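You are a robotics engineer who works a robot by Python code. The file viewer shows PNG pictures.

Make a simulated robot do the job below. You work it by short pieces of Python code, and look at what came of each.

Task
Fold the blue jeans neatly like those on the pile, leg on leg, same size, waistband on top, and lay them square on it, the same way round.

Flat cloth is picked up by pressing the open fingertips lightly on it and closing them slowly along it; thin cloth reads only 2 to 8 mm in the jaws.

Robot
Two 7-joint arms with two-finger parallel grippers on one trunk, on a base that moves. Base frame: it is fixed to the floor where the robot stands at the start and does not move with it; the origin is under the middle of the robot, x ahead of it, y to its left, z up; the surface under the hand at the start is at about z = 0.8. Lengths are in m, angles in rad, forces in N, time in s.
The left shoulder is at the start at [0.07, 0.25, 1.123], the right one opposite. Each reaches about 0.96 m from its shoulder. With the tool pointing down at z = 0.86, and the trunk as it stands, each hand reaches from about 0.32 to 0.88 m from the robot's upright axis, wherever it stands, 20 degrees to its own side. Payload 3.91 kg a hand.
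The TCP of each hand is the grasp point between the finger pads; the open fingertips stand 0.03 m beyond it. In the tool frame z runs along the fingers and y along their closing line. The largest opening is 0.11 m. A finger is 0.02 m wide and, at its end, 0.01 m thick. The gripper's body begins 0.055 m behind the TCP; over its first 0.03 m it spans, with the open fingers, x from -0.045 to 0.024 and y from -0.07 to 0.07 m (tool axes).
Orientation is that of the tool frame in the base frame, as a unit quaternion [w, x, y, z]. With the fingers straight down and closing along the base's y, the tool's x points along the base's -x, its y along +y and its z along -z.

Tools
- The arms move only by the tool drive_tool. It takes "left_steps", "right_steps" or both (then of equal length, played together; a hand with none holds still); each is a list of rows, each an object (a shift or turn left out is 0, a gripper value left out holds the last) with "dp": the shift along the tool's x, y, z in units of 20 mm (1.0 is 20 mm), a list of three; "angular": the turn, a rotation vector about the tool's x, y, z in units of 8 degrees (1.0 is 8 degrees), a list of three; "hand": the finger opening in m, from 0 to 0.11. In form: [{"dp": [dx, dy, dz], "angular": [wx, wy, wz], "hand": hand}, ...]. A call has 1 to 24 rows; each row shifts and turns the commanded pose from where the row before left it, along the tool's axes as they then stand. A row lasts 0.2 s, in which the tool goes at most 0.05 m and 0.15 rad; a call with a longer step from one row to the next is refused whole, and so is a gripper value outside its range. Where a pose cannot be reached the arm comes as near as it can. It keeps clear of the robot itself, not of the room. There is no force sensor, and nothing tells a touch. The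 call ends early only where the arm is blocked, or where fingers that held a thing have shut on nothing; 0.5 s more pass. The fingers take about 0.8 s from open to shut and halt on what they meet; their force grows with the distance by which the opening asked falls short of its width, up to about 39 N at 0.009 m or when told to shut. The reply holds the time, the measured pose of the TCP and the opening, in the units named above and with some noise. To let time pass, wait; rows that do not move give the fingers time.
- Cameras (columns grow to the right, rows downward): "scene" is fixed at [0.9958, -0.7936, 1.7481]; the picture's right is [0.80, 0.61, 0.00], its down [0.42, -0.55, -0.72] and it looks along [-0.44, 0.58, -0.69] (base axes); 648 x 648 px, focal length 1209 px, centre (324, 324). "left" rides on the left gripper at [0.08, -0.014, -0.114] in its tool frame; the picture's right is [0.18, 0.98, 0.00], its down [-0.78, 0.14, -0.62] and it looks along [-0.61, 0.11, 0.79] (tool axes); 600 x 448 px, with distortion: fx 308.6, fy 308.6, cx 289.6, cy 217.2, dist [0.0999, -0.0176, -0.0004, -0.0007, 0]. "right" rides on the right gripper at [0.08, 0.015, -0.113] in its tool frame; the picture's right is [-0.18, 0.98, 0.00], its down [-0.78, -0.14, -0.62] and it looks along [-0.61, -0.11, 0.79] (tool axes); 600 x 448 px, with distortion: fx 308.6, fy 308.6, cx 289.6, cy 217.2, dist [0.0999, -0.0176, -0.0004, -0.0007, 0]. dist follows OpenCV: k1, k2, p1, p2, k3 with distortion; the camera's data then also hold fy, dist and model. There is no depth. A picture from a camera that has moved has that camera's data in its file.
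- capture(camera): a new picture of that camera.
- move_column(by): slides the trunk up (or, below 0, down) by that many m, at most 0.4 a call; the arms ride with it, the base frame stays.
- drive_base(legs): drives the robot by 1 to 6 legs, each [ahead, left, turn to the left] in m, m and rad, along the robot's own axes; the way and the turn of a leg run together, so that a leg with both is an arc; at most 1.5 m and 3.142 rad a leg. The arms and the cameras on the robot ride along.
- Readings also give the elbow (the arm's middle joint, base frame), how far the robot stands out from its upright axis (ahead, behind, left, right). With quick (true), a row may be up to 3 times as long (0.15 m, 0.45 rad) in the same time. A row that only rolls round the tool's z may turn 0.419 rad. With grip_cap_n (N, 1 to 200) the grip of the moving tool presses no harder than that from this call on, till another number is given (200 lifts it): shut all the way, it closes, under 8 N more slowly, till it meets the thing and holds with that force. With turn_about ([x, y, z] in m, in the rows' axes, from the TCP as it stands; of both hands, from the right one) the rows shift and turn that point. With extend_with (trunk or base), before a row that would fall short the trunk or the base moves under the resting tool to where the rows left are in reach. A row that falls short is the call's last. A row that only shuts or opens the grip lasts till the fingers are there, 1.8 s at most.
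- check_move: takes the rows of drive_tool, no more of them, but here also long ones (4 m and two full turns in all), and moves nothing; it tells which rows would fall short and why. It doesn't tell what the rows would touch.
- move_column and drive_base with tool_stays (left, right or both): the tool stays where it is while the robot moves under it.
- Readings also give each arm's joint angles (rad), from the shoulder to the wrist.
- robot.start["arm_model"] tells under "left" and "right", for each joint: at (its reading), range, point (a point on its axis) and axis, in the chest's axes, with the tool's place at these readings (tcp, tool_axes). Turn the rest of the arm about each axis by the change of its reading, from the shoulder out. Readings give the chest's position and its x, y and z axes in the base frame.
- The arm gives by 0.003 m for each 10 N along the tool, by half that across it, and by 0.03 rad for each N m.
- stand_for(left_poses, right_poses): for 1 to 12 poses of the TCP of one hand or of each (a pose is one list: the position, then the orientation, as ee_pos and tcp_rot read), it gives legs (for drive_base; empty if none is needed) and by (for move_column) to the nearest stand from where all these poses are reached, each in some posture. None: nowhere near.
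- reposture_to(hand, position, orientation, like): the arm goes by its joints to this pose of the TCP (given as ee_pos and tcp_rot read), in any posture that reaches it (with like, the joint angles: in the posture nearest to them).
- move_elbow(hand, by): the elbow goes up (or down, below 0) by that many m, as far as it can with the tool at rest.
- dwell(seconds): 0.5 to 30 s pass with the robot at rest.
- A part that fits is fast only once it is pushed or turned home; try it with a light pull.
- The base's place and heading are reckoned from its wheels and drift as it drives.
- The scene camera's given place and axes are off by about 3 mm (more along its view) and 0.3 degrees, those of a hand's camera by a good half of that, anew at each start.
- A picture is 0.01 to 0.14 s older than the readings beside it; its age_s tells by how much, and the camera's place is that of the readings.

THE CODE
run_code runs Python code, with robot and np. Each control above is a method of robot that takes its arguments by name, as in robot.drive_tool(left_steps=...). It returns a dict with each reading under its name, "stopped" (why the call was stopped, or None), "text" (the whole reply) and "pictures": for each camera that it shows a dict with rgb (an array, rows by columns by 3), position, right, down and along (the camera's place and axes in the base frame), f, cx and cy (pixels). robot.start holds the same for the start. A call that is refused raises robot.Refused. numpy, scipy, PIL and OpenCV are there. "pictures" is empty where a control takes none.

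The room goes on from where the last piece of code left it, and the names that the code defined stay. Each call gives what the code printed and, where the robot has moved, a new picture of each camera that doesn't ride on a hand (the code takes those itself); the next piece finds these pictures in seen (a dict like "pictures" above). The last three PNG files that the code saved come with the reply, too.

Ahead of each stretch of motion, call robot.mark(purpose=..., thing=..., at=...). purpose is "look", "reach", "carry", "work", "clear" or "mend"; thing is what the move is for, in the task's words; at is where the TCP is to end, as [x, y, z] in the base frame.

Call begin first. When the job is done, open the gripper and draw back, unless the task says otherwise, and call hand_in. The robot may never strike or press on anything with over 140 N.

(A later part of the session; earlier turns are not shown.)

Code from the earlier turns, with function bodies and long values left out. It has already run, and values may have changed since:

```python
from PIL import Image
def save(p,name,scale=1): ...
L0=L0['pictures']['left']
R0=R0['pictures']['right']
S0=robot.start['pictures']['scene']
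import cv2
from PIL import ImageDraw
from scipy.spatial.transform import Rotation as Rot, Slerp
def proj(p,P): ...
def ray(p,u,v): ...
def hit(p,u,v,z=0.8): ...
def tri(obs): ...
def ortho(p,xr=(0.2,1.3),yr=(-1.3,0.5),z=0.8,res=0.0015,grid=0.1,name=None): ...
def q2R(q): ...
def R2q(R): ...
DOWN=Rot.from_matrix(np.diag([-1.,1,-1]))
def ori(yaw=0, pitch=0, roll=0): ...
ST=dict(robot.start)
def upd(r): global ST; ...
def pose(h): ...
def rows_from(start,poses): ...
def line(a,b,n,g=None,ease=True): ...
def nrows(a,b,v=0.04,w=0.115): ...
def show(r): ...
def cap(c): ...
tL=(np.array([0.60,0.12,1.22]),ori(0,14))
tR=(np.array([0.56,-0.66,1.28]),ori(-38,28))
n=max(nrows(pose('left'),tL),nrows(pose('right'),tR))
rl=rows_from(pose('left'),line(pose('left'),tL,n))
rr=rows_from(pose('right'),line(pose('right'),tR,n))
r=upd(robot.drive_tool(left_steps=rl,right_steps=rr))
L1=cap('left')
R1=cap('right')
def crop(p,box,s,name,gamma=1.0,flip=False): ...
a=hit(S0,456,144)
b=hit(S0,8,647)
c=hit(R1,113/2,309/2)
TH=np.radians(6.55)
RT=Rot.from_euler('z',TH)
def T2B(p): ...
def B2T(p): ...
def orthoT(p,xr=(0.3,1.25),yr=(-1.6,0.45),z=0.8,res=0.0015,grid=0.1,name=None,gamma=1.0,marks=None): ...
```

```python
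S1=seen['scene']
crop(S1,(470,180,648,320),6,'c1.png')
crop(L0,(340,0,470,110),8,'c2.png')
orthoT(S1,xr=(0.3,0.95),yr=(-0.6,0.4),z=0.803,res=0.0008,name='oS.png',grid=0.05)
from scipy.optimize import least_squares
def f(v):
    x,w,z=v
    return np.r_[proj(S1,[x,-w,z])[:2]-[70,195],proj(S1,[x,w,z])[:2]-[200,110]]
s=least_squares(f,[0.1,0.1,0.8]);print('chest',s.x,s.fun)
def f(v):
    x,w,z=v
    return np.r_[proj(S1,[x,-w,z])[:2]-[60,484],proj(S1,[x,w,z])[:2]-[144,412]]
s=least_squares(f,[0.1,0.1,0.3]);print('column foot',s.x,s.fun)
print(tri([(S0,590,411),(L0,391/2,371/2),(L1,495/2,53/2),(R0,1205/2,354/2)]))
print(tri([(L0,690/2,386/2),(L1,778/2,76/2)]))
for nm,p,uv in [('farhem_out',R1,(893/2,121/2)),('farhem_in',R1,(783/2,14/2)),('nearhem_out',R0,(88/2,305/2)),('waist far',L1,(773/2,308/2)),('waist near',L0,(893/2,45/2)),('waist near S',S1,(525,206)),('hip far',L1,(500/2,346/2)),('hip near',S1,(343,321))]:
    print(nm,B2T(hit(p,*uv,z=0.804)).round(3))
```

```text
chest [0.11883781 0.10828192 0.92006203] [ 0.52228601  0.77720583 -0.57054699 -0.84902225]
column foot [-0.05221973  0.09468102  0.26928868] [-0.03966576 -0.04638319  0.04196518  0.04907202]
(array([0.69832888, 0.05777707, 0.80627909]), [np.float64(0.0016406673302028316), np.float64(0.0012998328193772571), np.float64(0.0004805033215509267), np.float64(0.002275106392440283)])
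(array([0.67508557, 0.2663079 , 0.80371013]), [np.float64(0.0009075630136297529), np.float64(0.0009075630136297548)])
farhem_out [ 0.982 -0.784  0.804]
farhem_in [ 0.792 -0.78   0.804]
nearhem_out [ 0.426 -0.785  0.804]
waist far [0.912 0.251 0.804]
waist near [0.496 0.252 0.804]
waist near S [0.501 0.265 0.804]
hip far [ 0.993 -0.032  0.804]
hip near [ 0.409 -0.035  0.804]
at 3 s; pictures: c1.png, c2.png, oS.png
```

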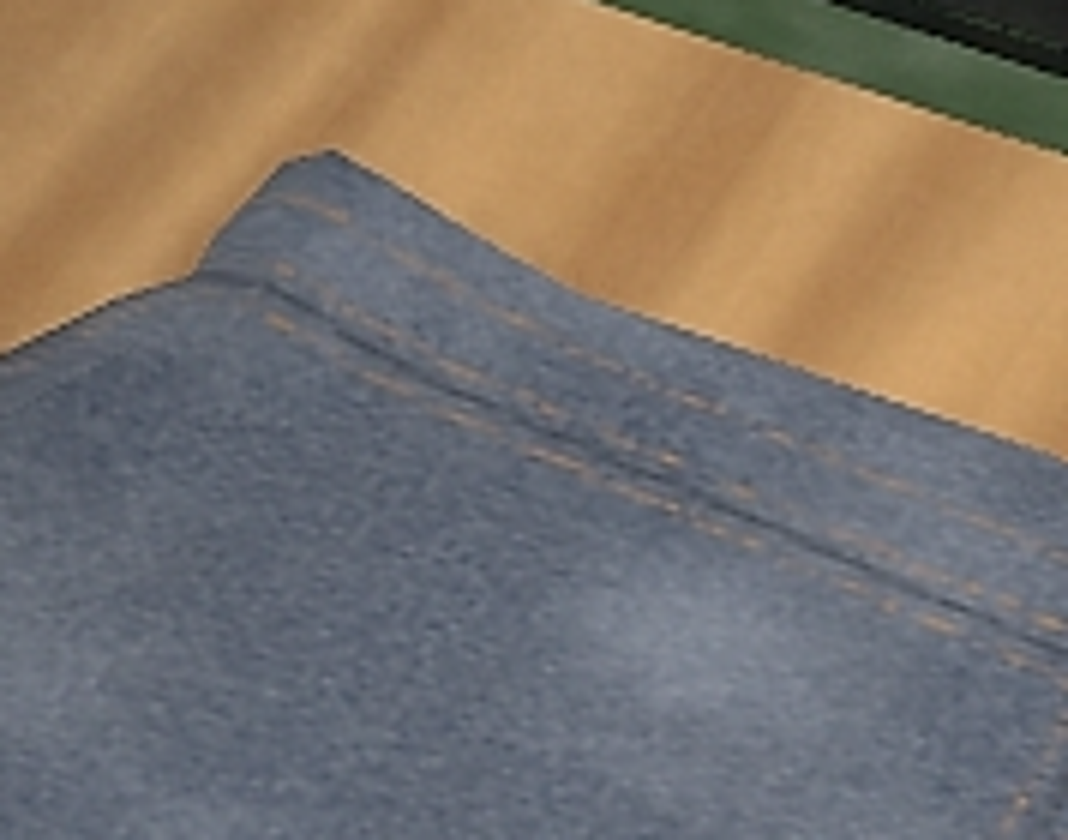

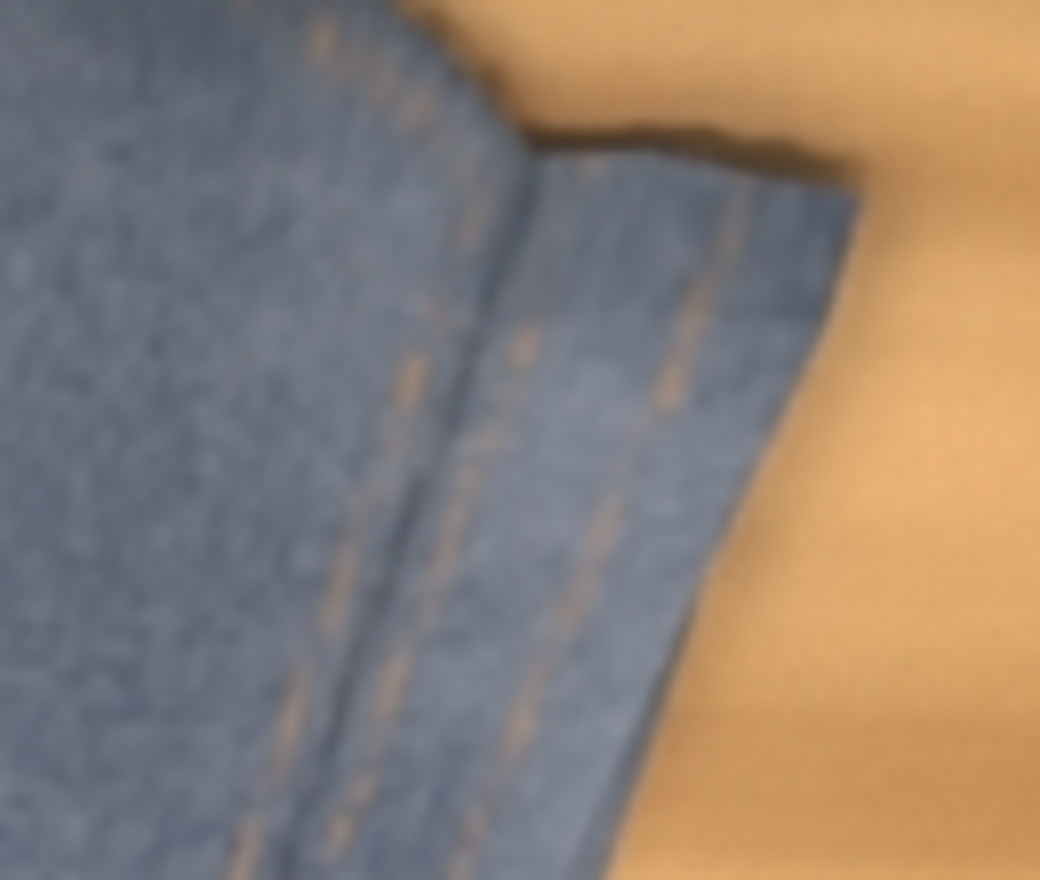

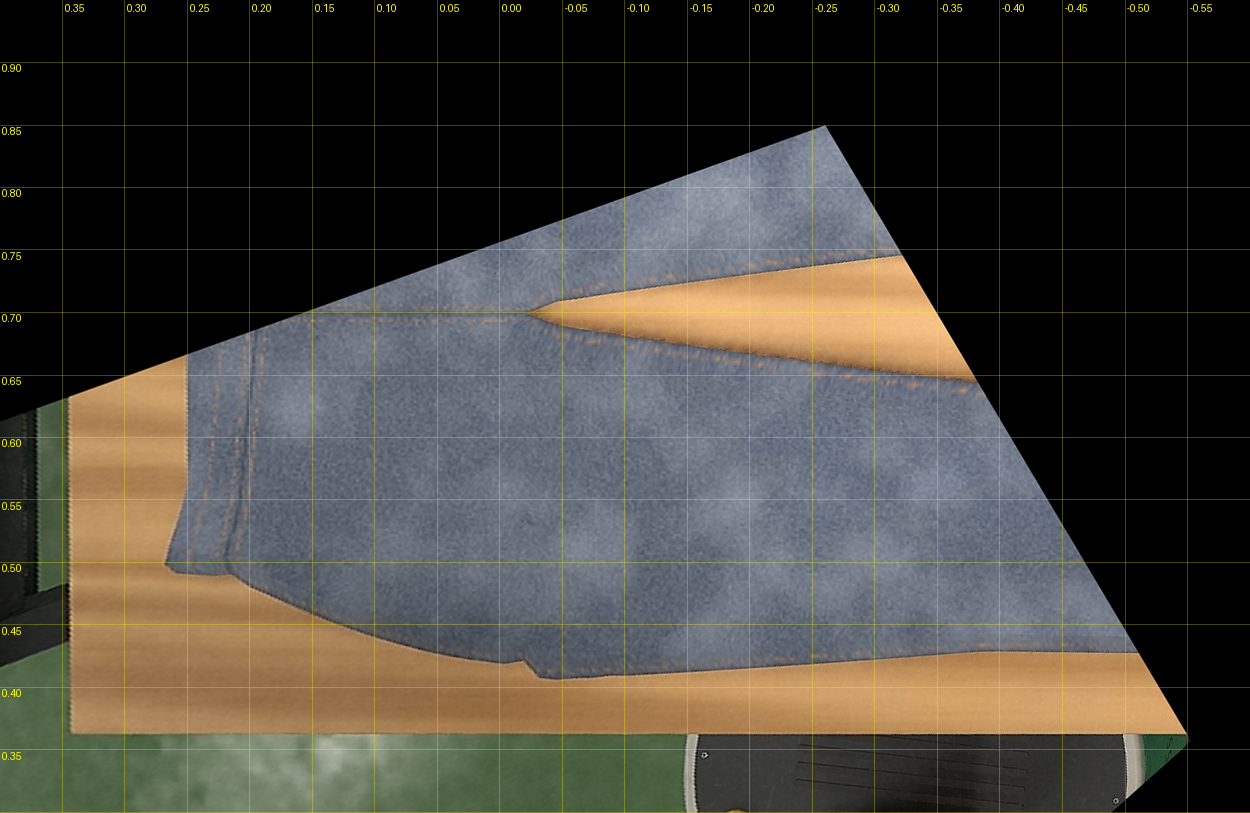

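```python
import os
print(os.cpu_count())
def virt(pT,R,Xb,Yb):
    # pose given in table axes, as seen from a robot that stands at (Xb,Yb) square to the table; mapped to the present stand
    x,y,h=ST['robot x, y, heading'];H=Rot.from_euler('z',h)
    return H.apply(np.array(pT)-[Xb,Yb,0])+[x,y,0],H*R,None
def tipTCP(tip,R): return np.array(tip,float)-0.03*R.apply([0,0,1])
for Xb in (0.14,0.18,0.22):
  for tilt in (0,35):
    Yb=-0.28
    def seq(Y,r):
        out=[([0.70+r,Y,0.90],ori(-90)),([0.70+r+0.03,Y,0.80],ori(-90))]
        for th in (45,90,135,180):
            out.append(([0.70+r*np.cos(np.radians(th)),Y,0.805+0.85*r*np.sin(np.radians(th))],ori(-90,0,tilt*th/180)))
        out.append(([0.70-r-0.06,Y,0.87],ori(-90,0,tilt)))
        return [virt(tipTCP(p,R),R,Xb,Yb) for p,R in out]
    try:
        c=robot.check_move(left_steps=rows_from(pose('left'),seq(0.2,0.17)),right_steps=rows_from(pose('right'),seq(-0.75,0.235)))
        print(Xb,tilt,c['text'])
    except robot.Refused as e: print(e)
print(ori(-90,0,35).apply([0,0,1]))
```

```text
2
0.14 0 right hand would fall short: row 2 (row 2: the arm is stretched; short by 0.058 m and 0.0 rad; another posture of the arm reaches the last pose; with extend_with the robot looks for a place from which the rows are in reach)
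0.14 35 left hand would fall short: row 7 (row 7: joint 4 at its end (1 is at the shoulder); short by 0.009 m and 0.0 rad; the last pose is in reach with the trunk moved by 0.05 m; with extend_with the robot looks for a place from which the rows are in reach)
right hand would fall short: row 2, 7 (row 2: the arm is stretched; short by 0.058 m and 0.0 rad; the last pose is in reach with the trunk moved by 0.1 m; with extend_with the robot looks for a place from which the rows are in reach)
0.18 0 right hand would fall short: row 7 (row 7: joint 4 at its end (1 is at the shoulder); short by 0.012 m and 0.0 rad; the last pose is in reach with the trunk moved by 0.05 m; with extend_with the robot looks for a place from which the rows are in reach)
0.18 35 left hand would fall short: row 7 (row 7: joint 4 at its end (1 is at the shoulder); short by 0.042 m and 0.0 rad; the last pose is in reach with the trunk moved by 0.1 m; with extend_with the robot looks for a place from which the rows are in reach)
right hand would fall short: row 6, 7 (row 6: joint 4 at its end (1 is at the shoulder); short by 0.13 m and 0.14 rad; the last pose is in reach with the trunk moved by 0.1 m; with extend_with the robot looks for a place from which the rows are in reach)
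0.22 0 right hand would fall short: row 7 (row 7: joint 4 at its end (1 is at the shoulder); short by 0.056 m and 0.0 rad; the last pose is in reach with the trunk moved by 0.1 m; with extend_with the robot looks for a place from which the rows are in reach)
0.22 35 left hand would fall short: row 7 (row 7: joint 4 at its end (1 is at the shoulder); short by 0.068 m and 0.0 rad; the last pose is in reach with the trunk moved by 0.1 m; with extend_with the robot looks for a place from which the rows are in reach)
right hand would fall short: row 5, 6, 7 (row 5: joint 4 at its end (1 is at the shoulder); short by 0.018 m and 0.017 rad; the last pose is in reach with the trunk moved by 0.1 m; with extend_with the robot looks for a place from which the rows are in reach)
[ 5.73576436e-01  5.55111512e-17 -8.19152044e-01]
at 3 s; pictures: scene
```

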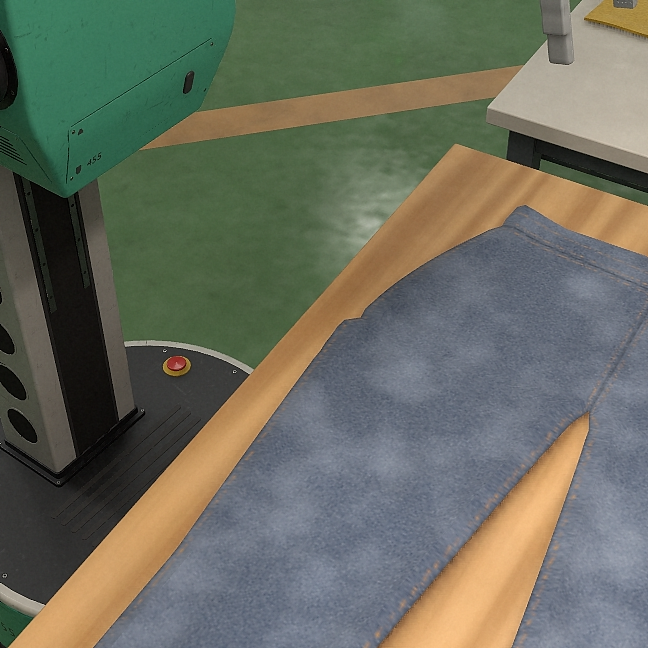

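```python
def virt(pT,R,Xb,Yb,dz=0,hd=0):
    x,y,h=ST['robot x, y, heading'];H=Rot.from_euler('z',h-np.radians(hd))
    return H.apply(np.array(pT)-[Xb,Yb,dz])+[x,y,0],H*R,None
for Xb,Yb,dz in ((0.20,-0.28,0.1),(0.20,-0.28,0.14),(0.22,-0.28,0.14),(0.22,-0.28,0.18),(0.20,-0.30,0.12)):
  for tilt in (20,35):
    def seq(Y,r):
        out=[([0.70+r+0.03,Y,0.90],ori(-90)),([0.70+r+0.03,Y,0.80],ori(-90))]
        for th in (45,90,135,180):
            out.append(([0.70+r*np.cos(np.radians(th)),Y,0.805+0.85*r*np.sin(np.radians(th))],ori(-90,0,tilt*th/180)))
        out.append(([0.70-r-0.06,Y,0.85],ori(-90,0,tilt)))
        return [virt(tipTCP(p,R),R,Xb,Yb,dz) for p,R in out]
    try:
        c=robot.check_move(left_steps=rows_from(pose('left'),seq(0.2,0.17)),right_steps=rows_from(pose('right'),seq(-0.75,0.235)))
        print(Xb,Yb,dz,tilt,[l[:130] for l in c['text'].split('\n')])
    except robot.Refused as e: print(e)
import shutil;print(shutil.which('gcc'),shutil.which('cc'))
```

```text
0.2 -0.28 0.1 20 ['every row is in reach']
0.2 -0.28 0.1 35 ['every row is in reach']
0.2 -0.28 0.14 20 ['every row is in reach']
0.2 -0.28 0.14 35 ['right hand would fall short: row 6, 7 (row 6: joint 3, 5 at its end (1 is at the shoulder); short by 0.03 m and 0.035 rad; another']
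0.22 -0.28 0.14 20 ['every row is in reach']
0.22 -0.28 0.14 35 ['right hand would fall short: row 6, 7 (row 6: joint 3, 5 at its end (1 is at the shoulder); short by 0.03 m and 0.035 rad; another']
0.22 -0.28 0.18 20 ['right hand would fall short: row 6 (row 6: joint 3, 5 at its end (1 is at the shoulder); short by 0.008 m and 0.0 rad; another pos']
0.22 -0.28 0.18 35 ['right hand would fall short: row 6, 7 (row 6: joint 3, 5 at its end (1 is at the shoulder); short by 0.067 m and 0.07 rad; another']
0.2 -0.3 0.12 20 ['every row is in reach']
0.2 -0.3 0.12 35 ['right hand would fall short: row 6 (row 6: joint 3, 5 at its end (1 is at the shoulder); short by 0.026 m and 0.017 rad; another p']
None None
at 3 s; pictures: scene
```

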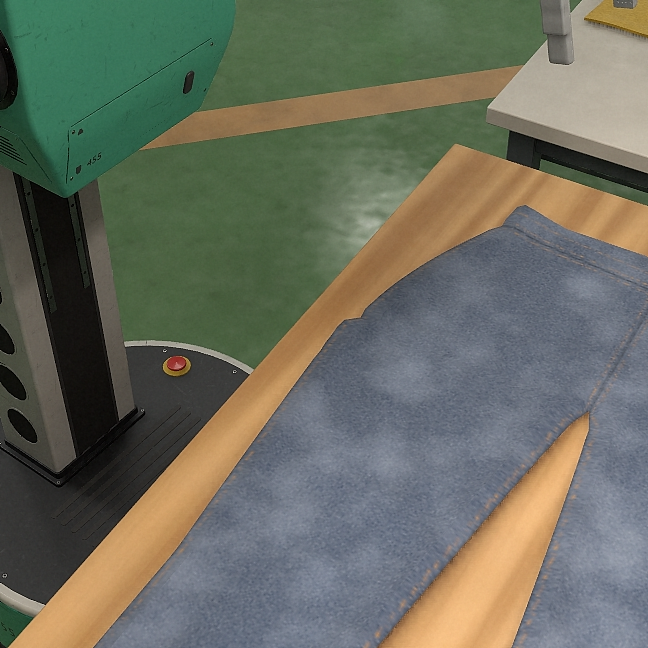

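```python
def leg_to(XT,YT,hd=0):
    x,y,h=ST['robot x, y, heading'];t=T2B([XT,YT,0]);th=TH+np.radians(hd)-h
    d=Rot.from_euler('z',-h).apply([t[0]-x,t[1]-y,0])[:2]
    if abs(th)>1e-4:
        V=np.array([[np.sin(th),-(1-np.cos(th))],[1-np.cos(th),np.sin(th)]])/th;d=np.linalg.solve(V,d)
    return [float(d[0]),float(d[1]),float(th)]
lg=leg_to(0.2,-0.28);print(lg)
robot.mark(purpose='reach',thing='far leg of the blue jeans',at=T2B([0.965,-0.75,0.83]).tolist())
r=upd(robot.drive_base(legs=[lg]));show(r)
print(B2T(list(r['robot x, y, heading'][:2])+[0]))
L2=cap('left');R2=cap('right');S2=cap('scene')
save(L2,'L.png',2);save(R2,'R.png',2)
```

```text
[0.21539621604940845, -0.2655992565229727, 0.10931906600562857]
stopped: None
  clock 5.7
  left_ee_pos [0.8148, -0.0683, 1.2201]
  left_tcp_rot [0.12, -0.054, 0.991, 0.007]
  left_opening 0.11
  right_ee_pos [0.8589, -0.8478, 1.28]
  right_tcp_rot [0.233, 0.265, 0.933, -0.067]
  right_opening 0.11
  robot x, y, heading [0.2359, -0.2505, 0.109]
  chest position [0.2364, -0.2531, 1.1222]
[ 0.20578562 -0.27577407  0.        ]
at 6 s; pictures: scene, L.png, R.png
```

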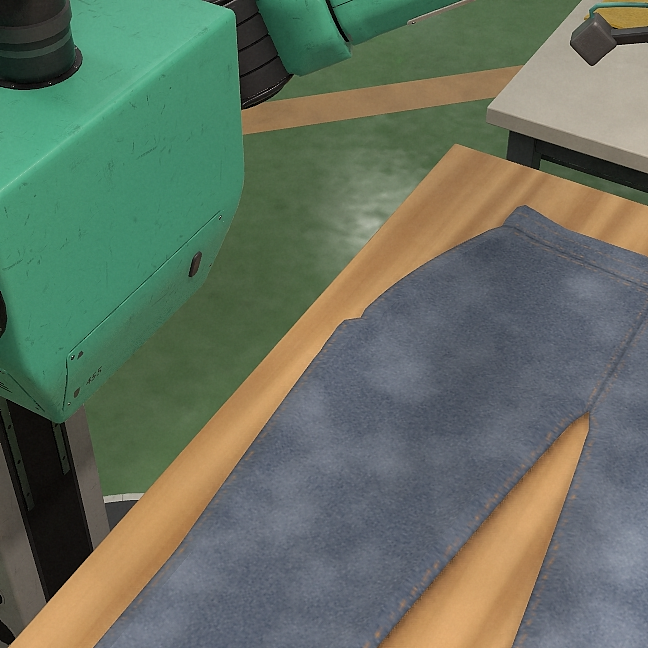

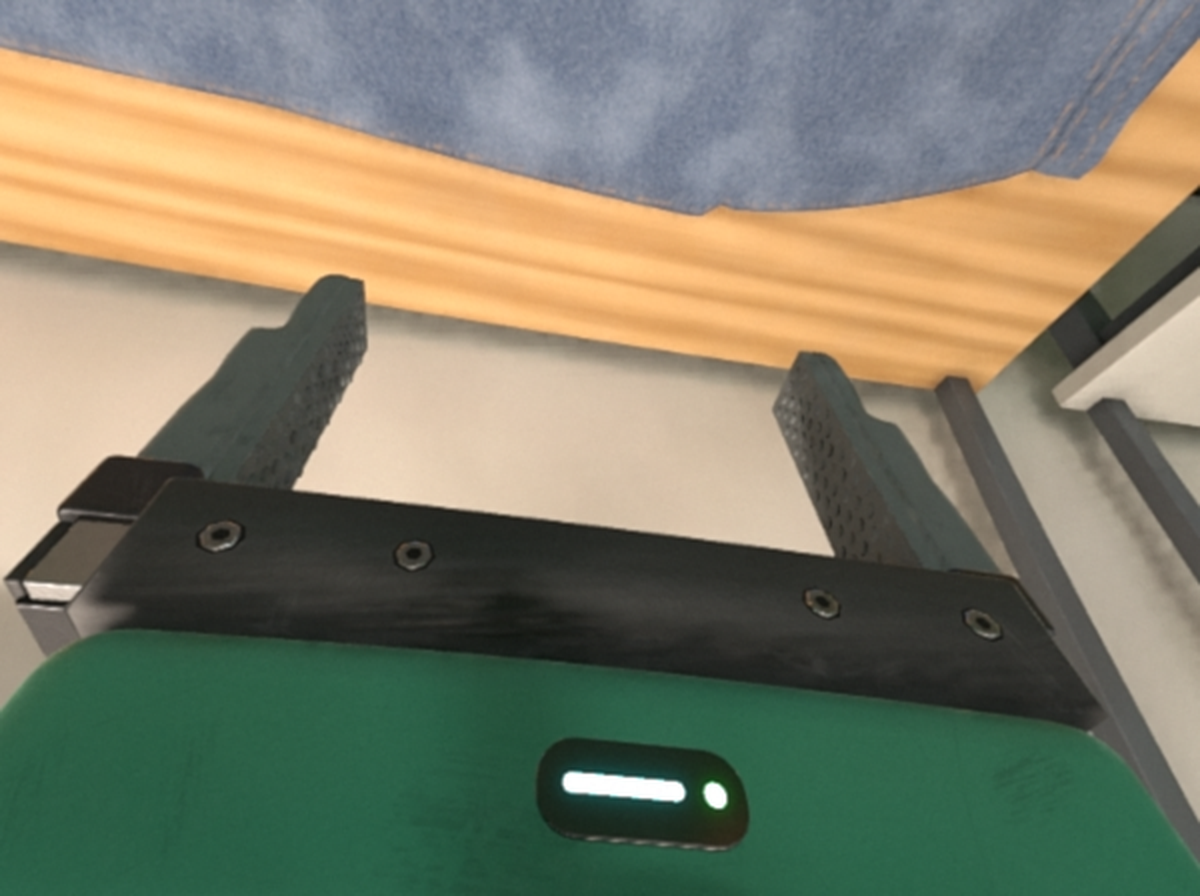

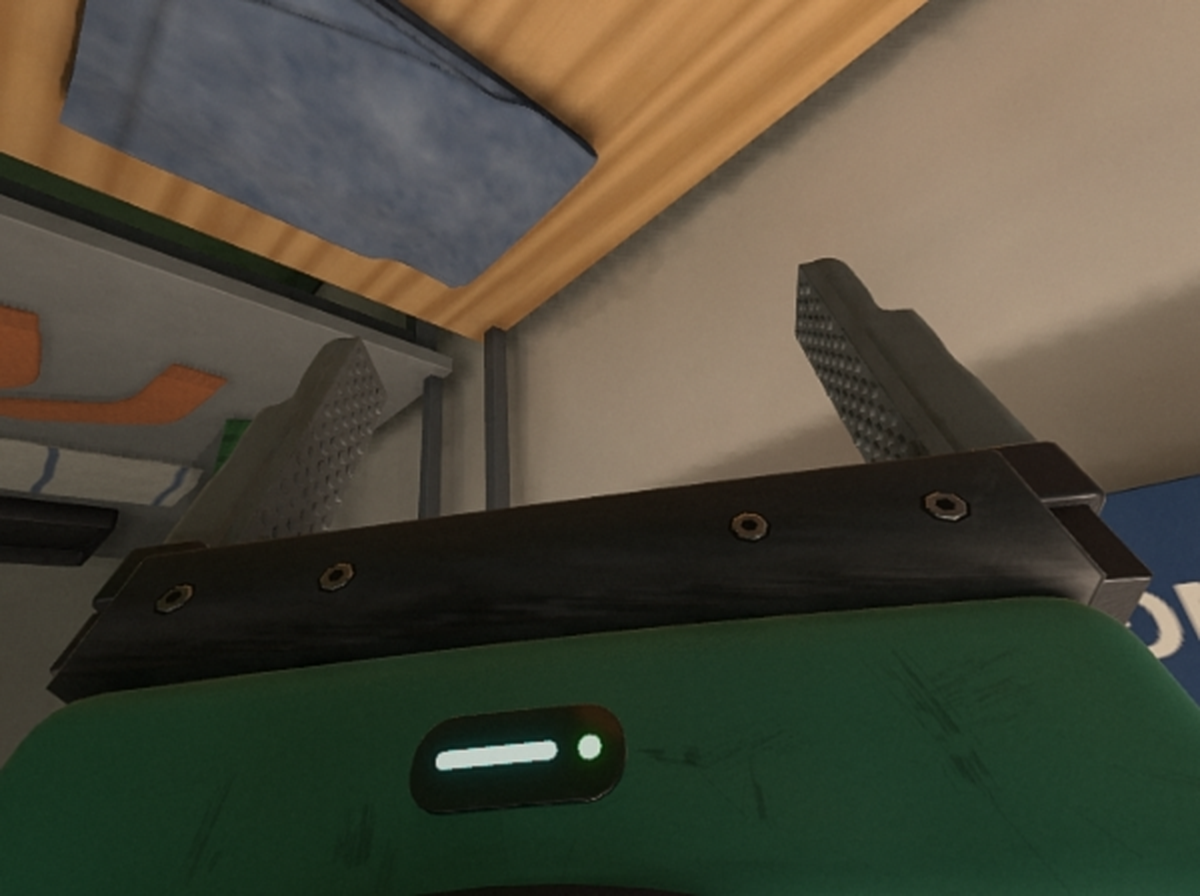

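```python
for nm,a,b in [('pile far left',(675/2,335/2),(597/2,156/2)),('pile far right',(575/2,403/2),(457/2,288/2)),('crotch',(526/2,385/2),(385/2,259/2))]:
    X,e=tri([(R1,*a),(R2,*b)]);print(nm,B2T(X).round(3),np.round(e,4))
for nm,p,uv in [('waist far',L2,(1081/2,178/2)),('hip far',L2,(703/2,215/2)),('waist far',L1,(773/2,308/2)),('hip far',L1,(500/2,346/2))]:
    print(nm,B2T(hit(p,*uv,z=0.804)).round(3))
orthoT(R2,xr=(0.55,1.2),yr=(-1.6,-0.95),z=0.83,res=0.0008,name='oR.png',gamma=0.6,grid=0.05)
orthoT(L2,xr=(0.7,1.25),yr=(-0.7,0.45),z=0.803,res=0.001,name='oL.png',grid=0.05)
```

```text
pile far left [ 1.019 -1.145  0.841] [0.0008 0.0008]
pile far right [ 1.024 -1.406  0.835] [0.001 0.001]
crotch [ 0.952 -1.456  0.793] [0.0021 0.0021]
waist far [0.914 0.251 0.804]
hip far [ 0.995 -0.033  0.804]
waist far [0.912 0.251 0.804]
hip far [ 0.993 -0.032  0.804]
at 6 s; pictures: oR.png, oL.png
```

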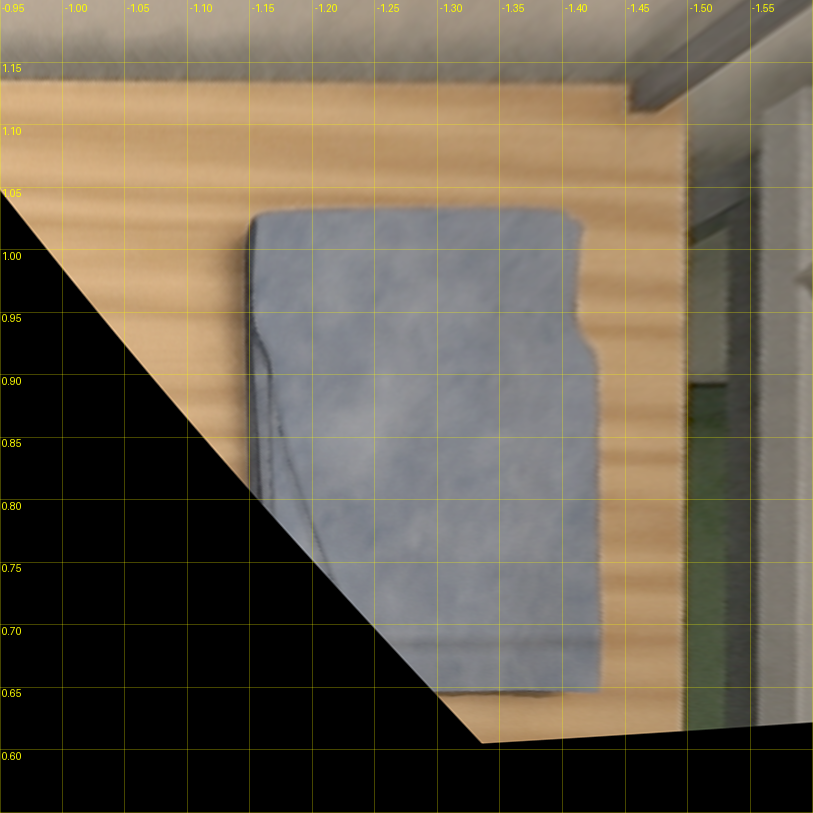

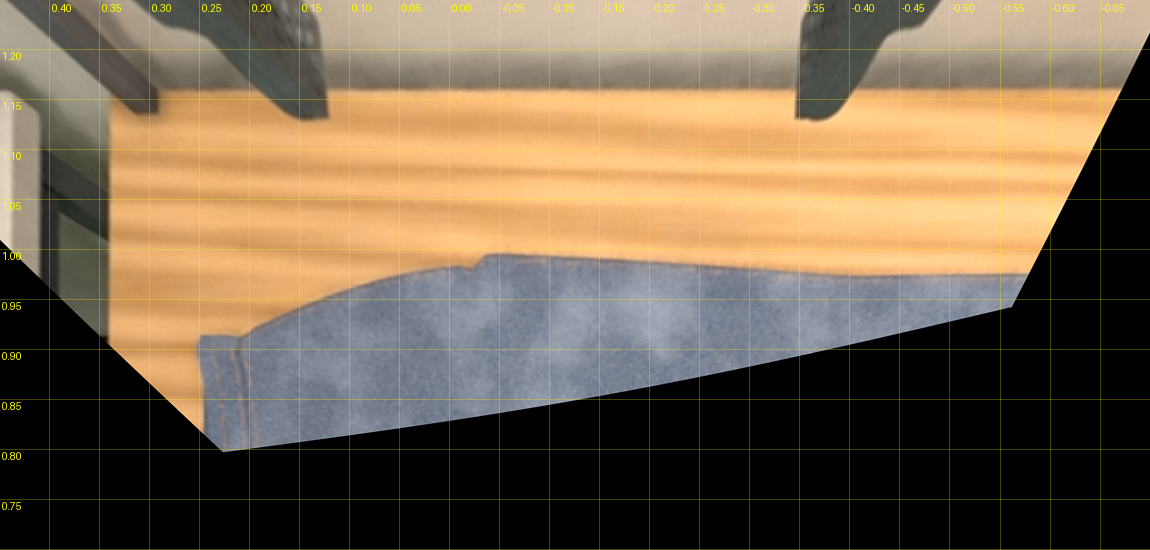

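```python
def PT(tip,yaw=0,pitch=0,roll=0):
    # pose (base frame) from the fingertip place and the lean in table axes
    R=ori(yaw,pitch,roll);return T2B(tipTCP(tip,R)),RT*R
def tipT(h):
    p,R=pose(h);return B2T(p+0.03*R.apply([0,0,1]))
def eulT(h):
    R=RT.inv()*pose(h)[1]*DOWN.inv();e=R.as_euler('ZYX',degrees=True);return np.array([e[0],-e[1],e[2]])
def st(r=None):
    if r is not None and r['stopped']: print('STOPPED:',r['stopped'])
    for h in('left','right'):
        print(' ',h,'tip',tipT(h).round(4),'ypr',eulT(h).round(1),'open',ST[h+'_opening'],'elbow',B2T(ST[h+'_elbow']).round(2),'q',ST[h+'_joint angles'])
    print('  t',ST['clock'],'chest z',ST['chest position'][2])
def mk(purpose,thing,P): robot.mark(purpose=purpose,thing=thing,at=[round(float(v),4) for v in P[0]])
gL=PT([0.903,0.185,0.87],-90);gR=PT([0.958,-0.755,0.87],-90)
mk('reach','far leg of the blue jeans',gR)
r=upd(robot.move_column(by=0.09,tool_stays='both'));st(r)
n=max(nrows(pose('left'),gL),nrows(pose('right'),gR));print(n)
rl=rows_from(pose('left'),line(pose('left'),gL,n,0.06));rr=rows_from(pose('right'),line(pose('right'),gR,n,0.06))
c=robot.check_move(left_steps=rl,right_steps=rr);print(c['text'])
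if c['text'].startswith('every'):
    r=upd(robot.drive_tool(left_steps=rl,right_steps=rr));st(r)
    L3=cap('left');R3=cap('right');save(L3,'L.png',2);save(R3,'R.png',2)
    for i in range(4): print(cap('left')['position'],cap('right')['position'])
```

```text
left tip [ 0.8084 -0.1603  1.1905] ypr [-0.3 13.8  0.1] open 0.11 elbow [0.6  0.17 1.33] q [1.923, 0.574, -1.525, 1.723, 1.676, -1.66, 1.157]
  right tip [ 0.7674 -0.9483  1.2531] ypr [-38.2  28.2  -0.1] open 0.11 elbow [ 0.34 -0.91  1.3 ] q [2.543, 1.316, -2.135, 1.491, -1.73, 1.613, -2.41]
  t 7.6 chest z 1.2109
14
every row is in reach
  left tip [0.9048 0.1844 0.8698] ypr [-90.2   0.2  -0. ] open 0.0596 elbow [0.55 0.26 1.18] q [1.449, 0.866, -1.688, 1.133, 1.59, -1.342, -1.302]
  right tip [ 0.958  -0.7542  0.8711] ypr [-89.9   0.3  -0.2] open 0.0597 elbow [ 0.6  -0.75  1.2 ] q [1.574, 0.644, -2.039, 0.766, -1.227, 1.253, -1.513]
  t 11.6 chest z 1.2103
[0.8547 0.3642 1.0131] [ 1.043  -0.5589  1.0145]
[0.8547 0.3642 1.0131] [ 1.043  -0.5589  1.0145]
[0.8547 0.3642 1.0131] [ 1.043  -0.5589  1.0145]
[0.8547 0.3642 1.0131] [ 1.043  -0.5589  1.0145]
at 12 s; pictures: scene, L.png, R.png
```

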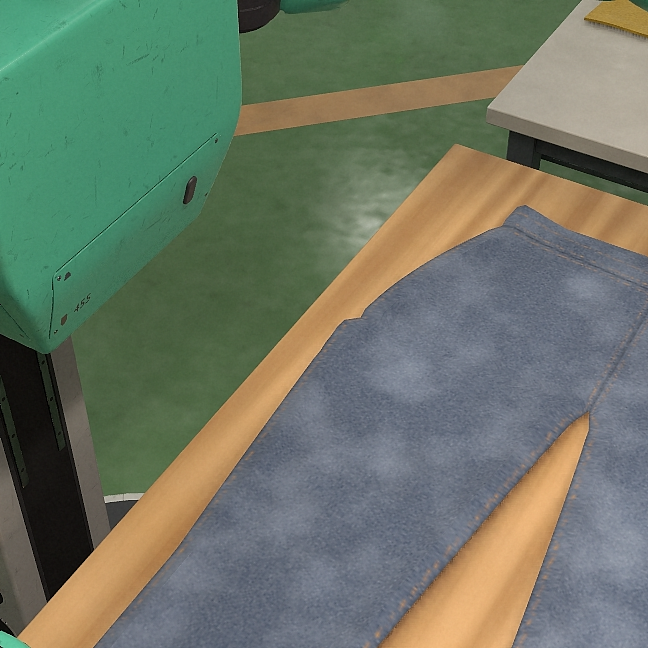

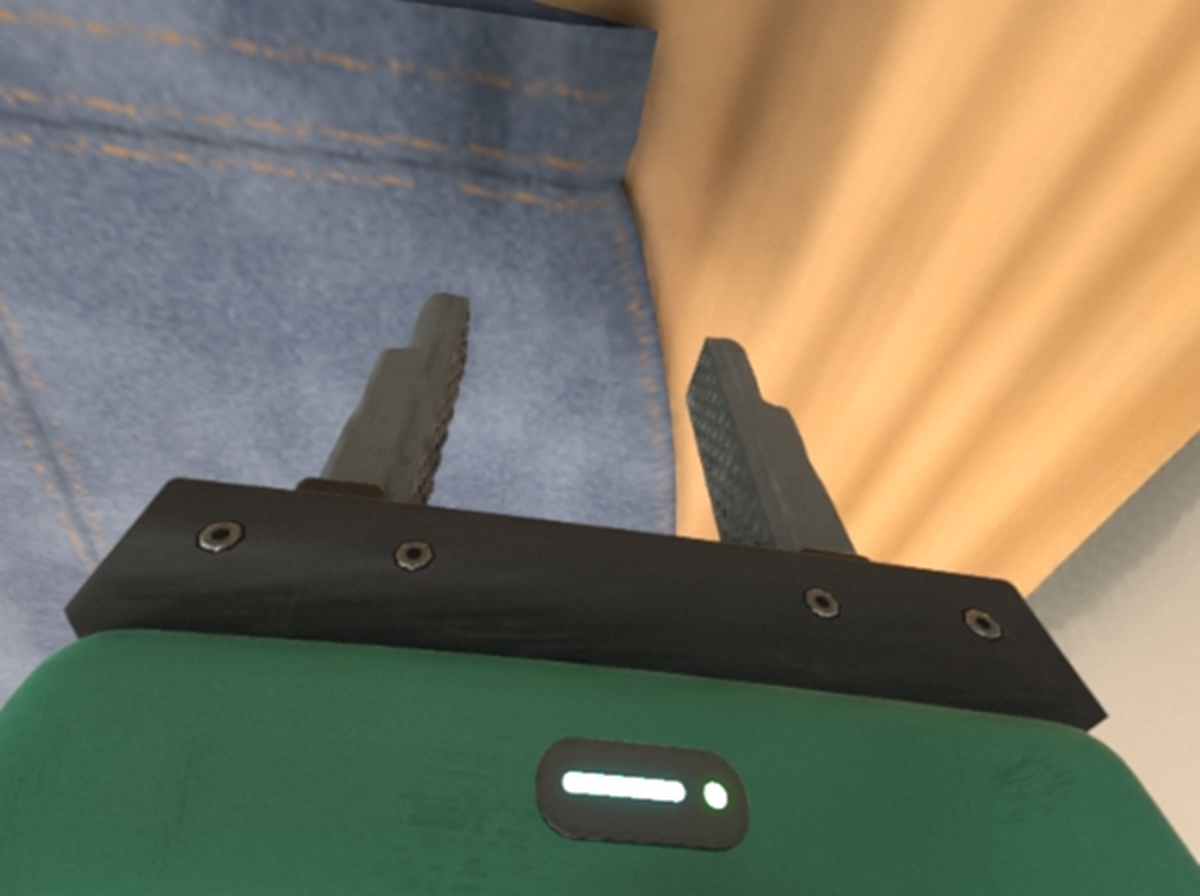

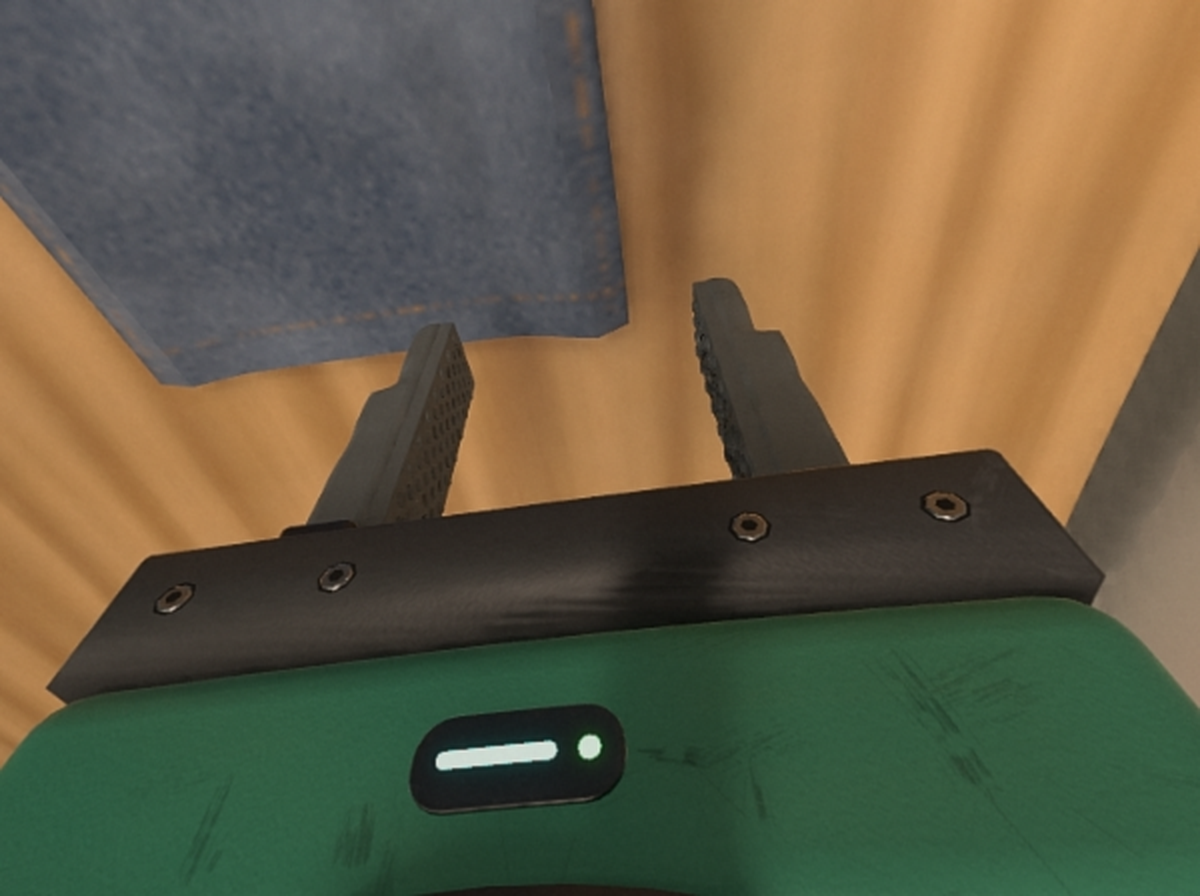

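```python
a=orthoT(L3,xr=(0.7,1.05),yr=(0.0,0.3),z=0.803,res=0.0005,grid=0.05,marks=[(0.933,0.185),(0.873,0.185)])
b=orthoT(R3,xr=(0.7,1.05),yr=(-0.9,-0.6),z=0.803,res=0.0005,grid=0.05,marks=[(0.988,-0.755),(0.928,-0.755)])
def side(ims,name):
    W=sum(i.width for i in ims);H=max(i.height for i in ims);o=Image.new('RGB',(W,H));x=0
    for i in ims:o.paste(i,(x,0));x+=i.width
    o.save(name)
side([a,b],'o.png')
print(B2T(tri([(L3,622/2,181/2),(L2,1033/2,171/2),(L1,733/2,306/2)])[0]))
print(B2T(tri([(L3,657/2,31/2),(L2,1081/2,178/2),(L1,773/2,308/2)])[0]))
print(B2T(tri([(R3,629/2,322/2),(R1,893/2,121/2)])[0]))
# where the model puts the fingertips in the hand pictures
for h,p in(('left',L3),('right',R3)):
    P,R=pose(h)
    print(h,[ (2*proj(p,P+R.apply([sx*0.01,sy*0.03,0.03]))[:2]).round() for sy in(-1,1) for sx in (1,-1)])
```

```text
[0.9127563  0.20894204 0.8067452 ]
[0.91303887 0.24880999 0.80609171]
[ 0.97112616 -0.78129785  0.81469104]
left [array([468., 285.]), array([463., 354.]), array([702., 324.]), array([680., 388.])]
right [array([457., 322.]), array([479., 386.]), array([691., 283.]), array([696., 353.])]
at 12 s; pictures: o.png
```

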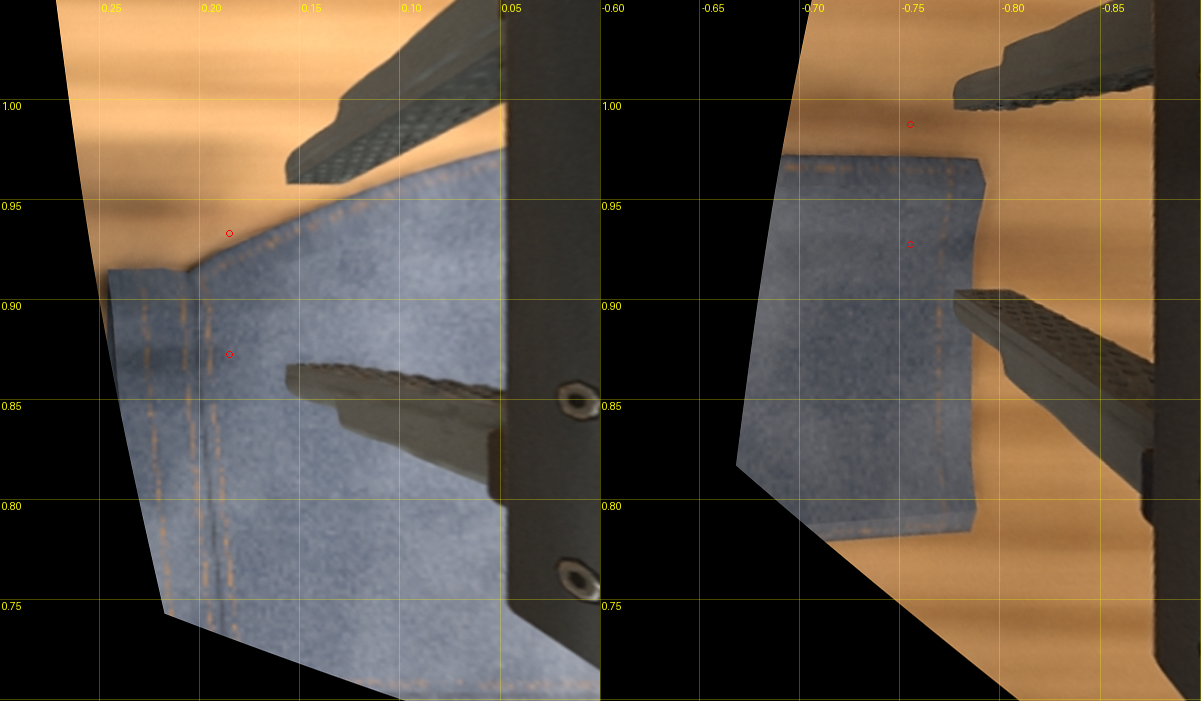

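```python
def go(L=None,R=None,start=None,check=True,**kw):
    # L,R: lists of (pos,rot,opening); start: optional dict of start poses
    args={}
    for h,ps in(('left',L),('right',R)):
        if ps: args[h+'_steps']=rows_from((start or {}).get(h,pose(h)),ps)
    if check:
        c=robot.check_move(**args)
        if not c['text'].startswith('every'):
            print('NOT RUN:',c['text']);return None
    r=upd(robot.drive_tool(**args,**kw));return r
gL=PT([0.907,0.185,0.805],-90);gR=PT([0.950,-0.755,0.805],-90)
mk('reach','far leg of the blue jeans',gR)
r=go(line(pose('left'),gL,4),line(pose('right'),gR,4));st(r)
def dz_row(h,dz): 
    R=pose(h)[1];return {'dp':(R.inv().apply([0,0,dz])/0.02).tolist()}
r=upd(robot.drive_tool(left_steps=[dz_row('left',-0.004)],right_steps=[dz_row('right',-0.004)]));st(r)
L4=cap('left');R4=cap('right');save(L4,'L.png',2);save(R4,'R.png',2)
```

```text
left tip [0.9065 0.1854 0.8058] ypr [-89.7  -0.    0. ] open 0.0595 elbow [0.56 0.25 1.14] q [1.34, 0.819, -1.676, 1.044, 1.569, -1.251, -1.325]
  right tip [ 0.9506 -0.755   0.8054] ypr [-89.9   0.1   0.2] open 0.0598 elbow [ 0.6  -0.75  1.17] q [1.461, 0.623, -2.019, 0.712, -1.227, 1.168, -1.539]
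  t 13.0 chest z 1.2103
  left tip [0.9064 0.1854 0.8048] ypr [-89.7  -0.    0. ] open 0.0595 elbow [0.56 0.25 1.14] q [1.339, 0.813, -1.674, 1.037, 1.569, -1.251, -1.328]
  right tip [ 0.9505 -0.755   0.8046] ypr [-89.9   0.1   0.2] open 0.0597 elbow [ 0.6  -0.75  1.16] q [1.457, 0.618, -2.018, 0.702, -1.225, 1.168, -1.543]
  t 13.5 chest z 1.2108
at 14 s; pictures: scene, L.png, R.png
```

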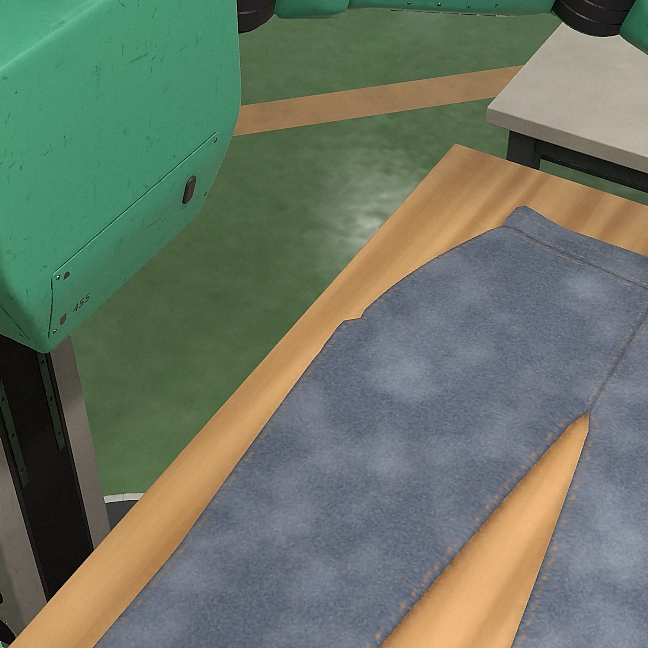

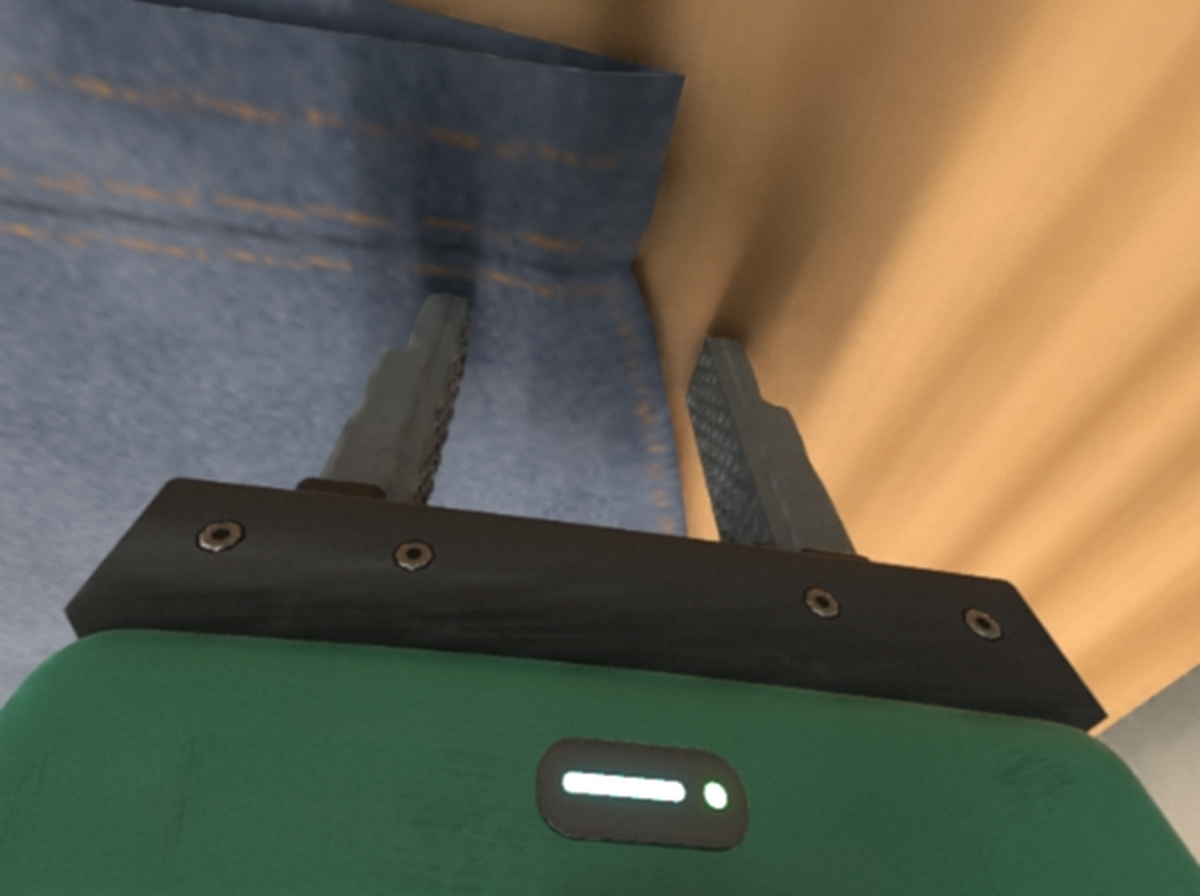

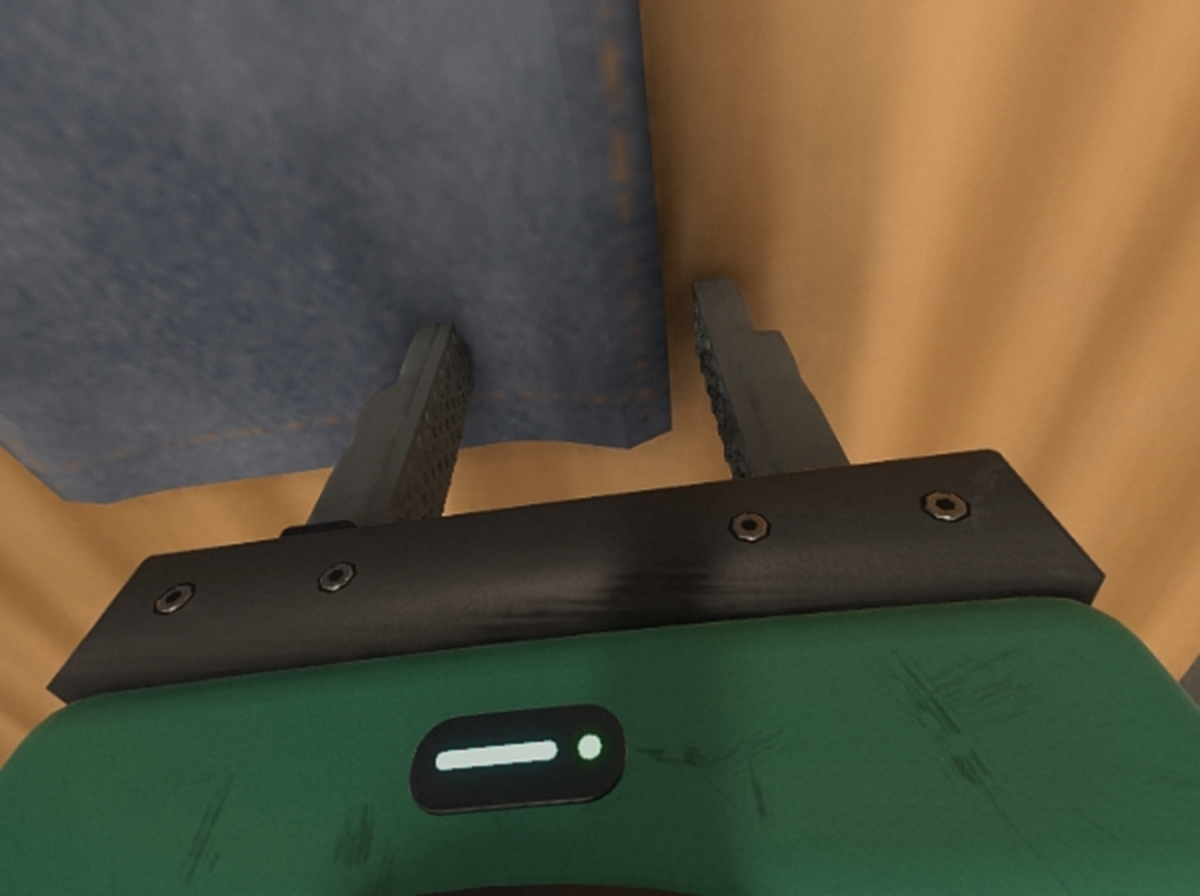

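```python
def rel_row(h,dT,g=None):
    R=pose(h)[1];row={'dp':(R.inv().apply(T2B(dT))/0.02).tolist()}
    if g is not None: row['hand']=float(g)
    return row
ops=[0.052,0.044,0.036,0.028,0.020,0.013,0.0]
def closing(h): return [rel_row(h,[-0.0037,0,0.001 if i==0 else 0],g) for i,g in enumerate(ops)]+[{'hand':0.0}]
mk('reach','far leg of the blue jeans',PT([0.924,-0.755,0.804],-90))
r=upd(robot.drive_tool(left_steps=closing('left'),right_steps=closing('right')));st(r)
L5=cap('left');R5=cap('right');save(L5,'L.png',2);save(R5,'R.png',2)
```

```text
left tip [0.882  0.1843 0.8052] ypr [-89.9   0.    0.3] open 0.0051 elbow [0.54 0.27 1.15] q [1.332, 0.883, -1.676, 1.164, 1.541, -1.237, -1.269]
  right tip [ 0.9257 -0.7536  0.8051] ypr [-90.1  -0.3   0.3] open 0.005 elbow [ 0.58 -0.77  1.18] q [1.503, 0.702, -2.068, 0.878, -1.241, 1.117, -1.463]
  t 15.3 chest z 1.212
at 15 s; pictures: scene, L.png, R.png
```

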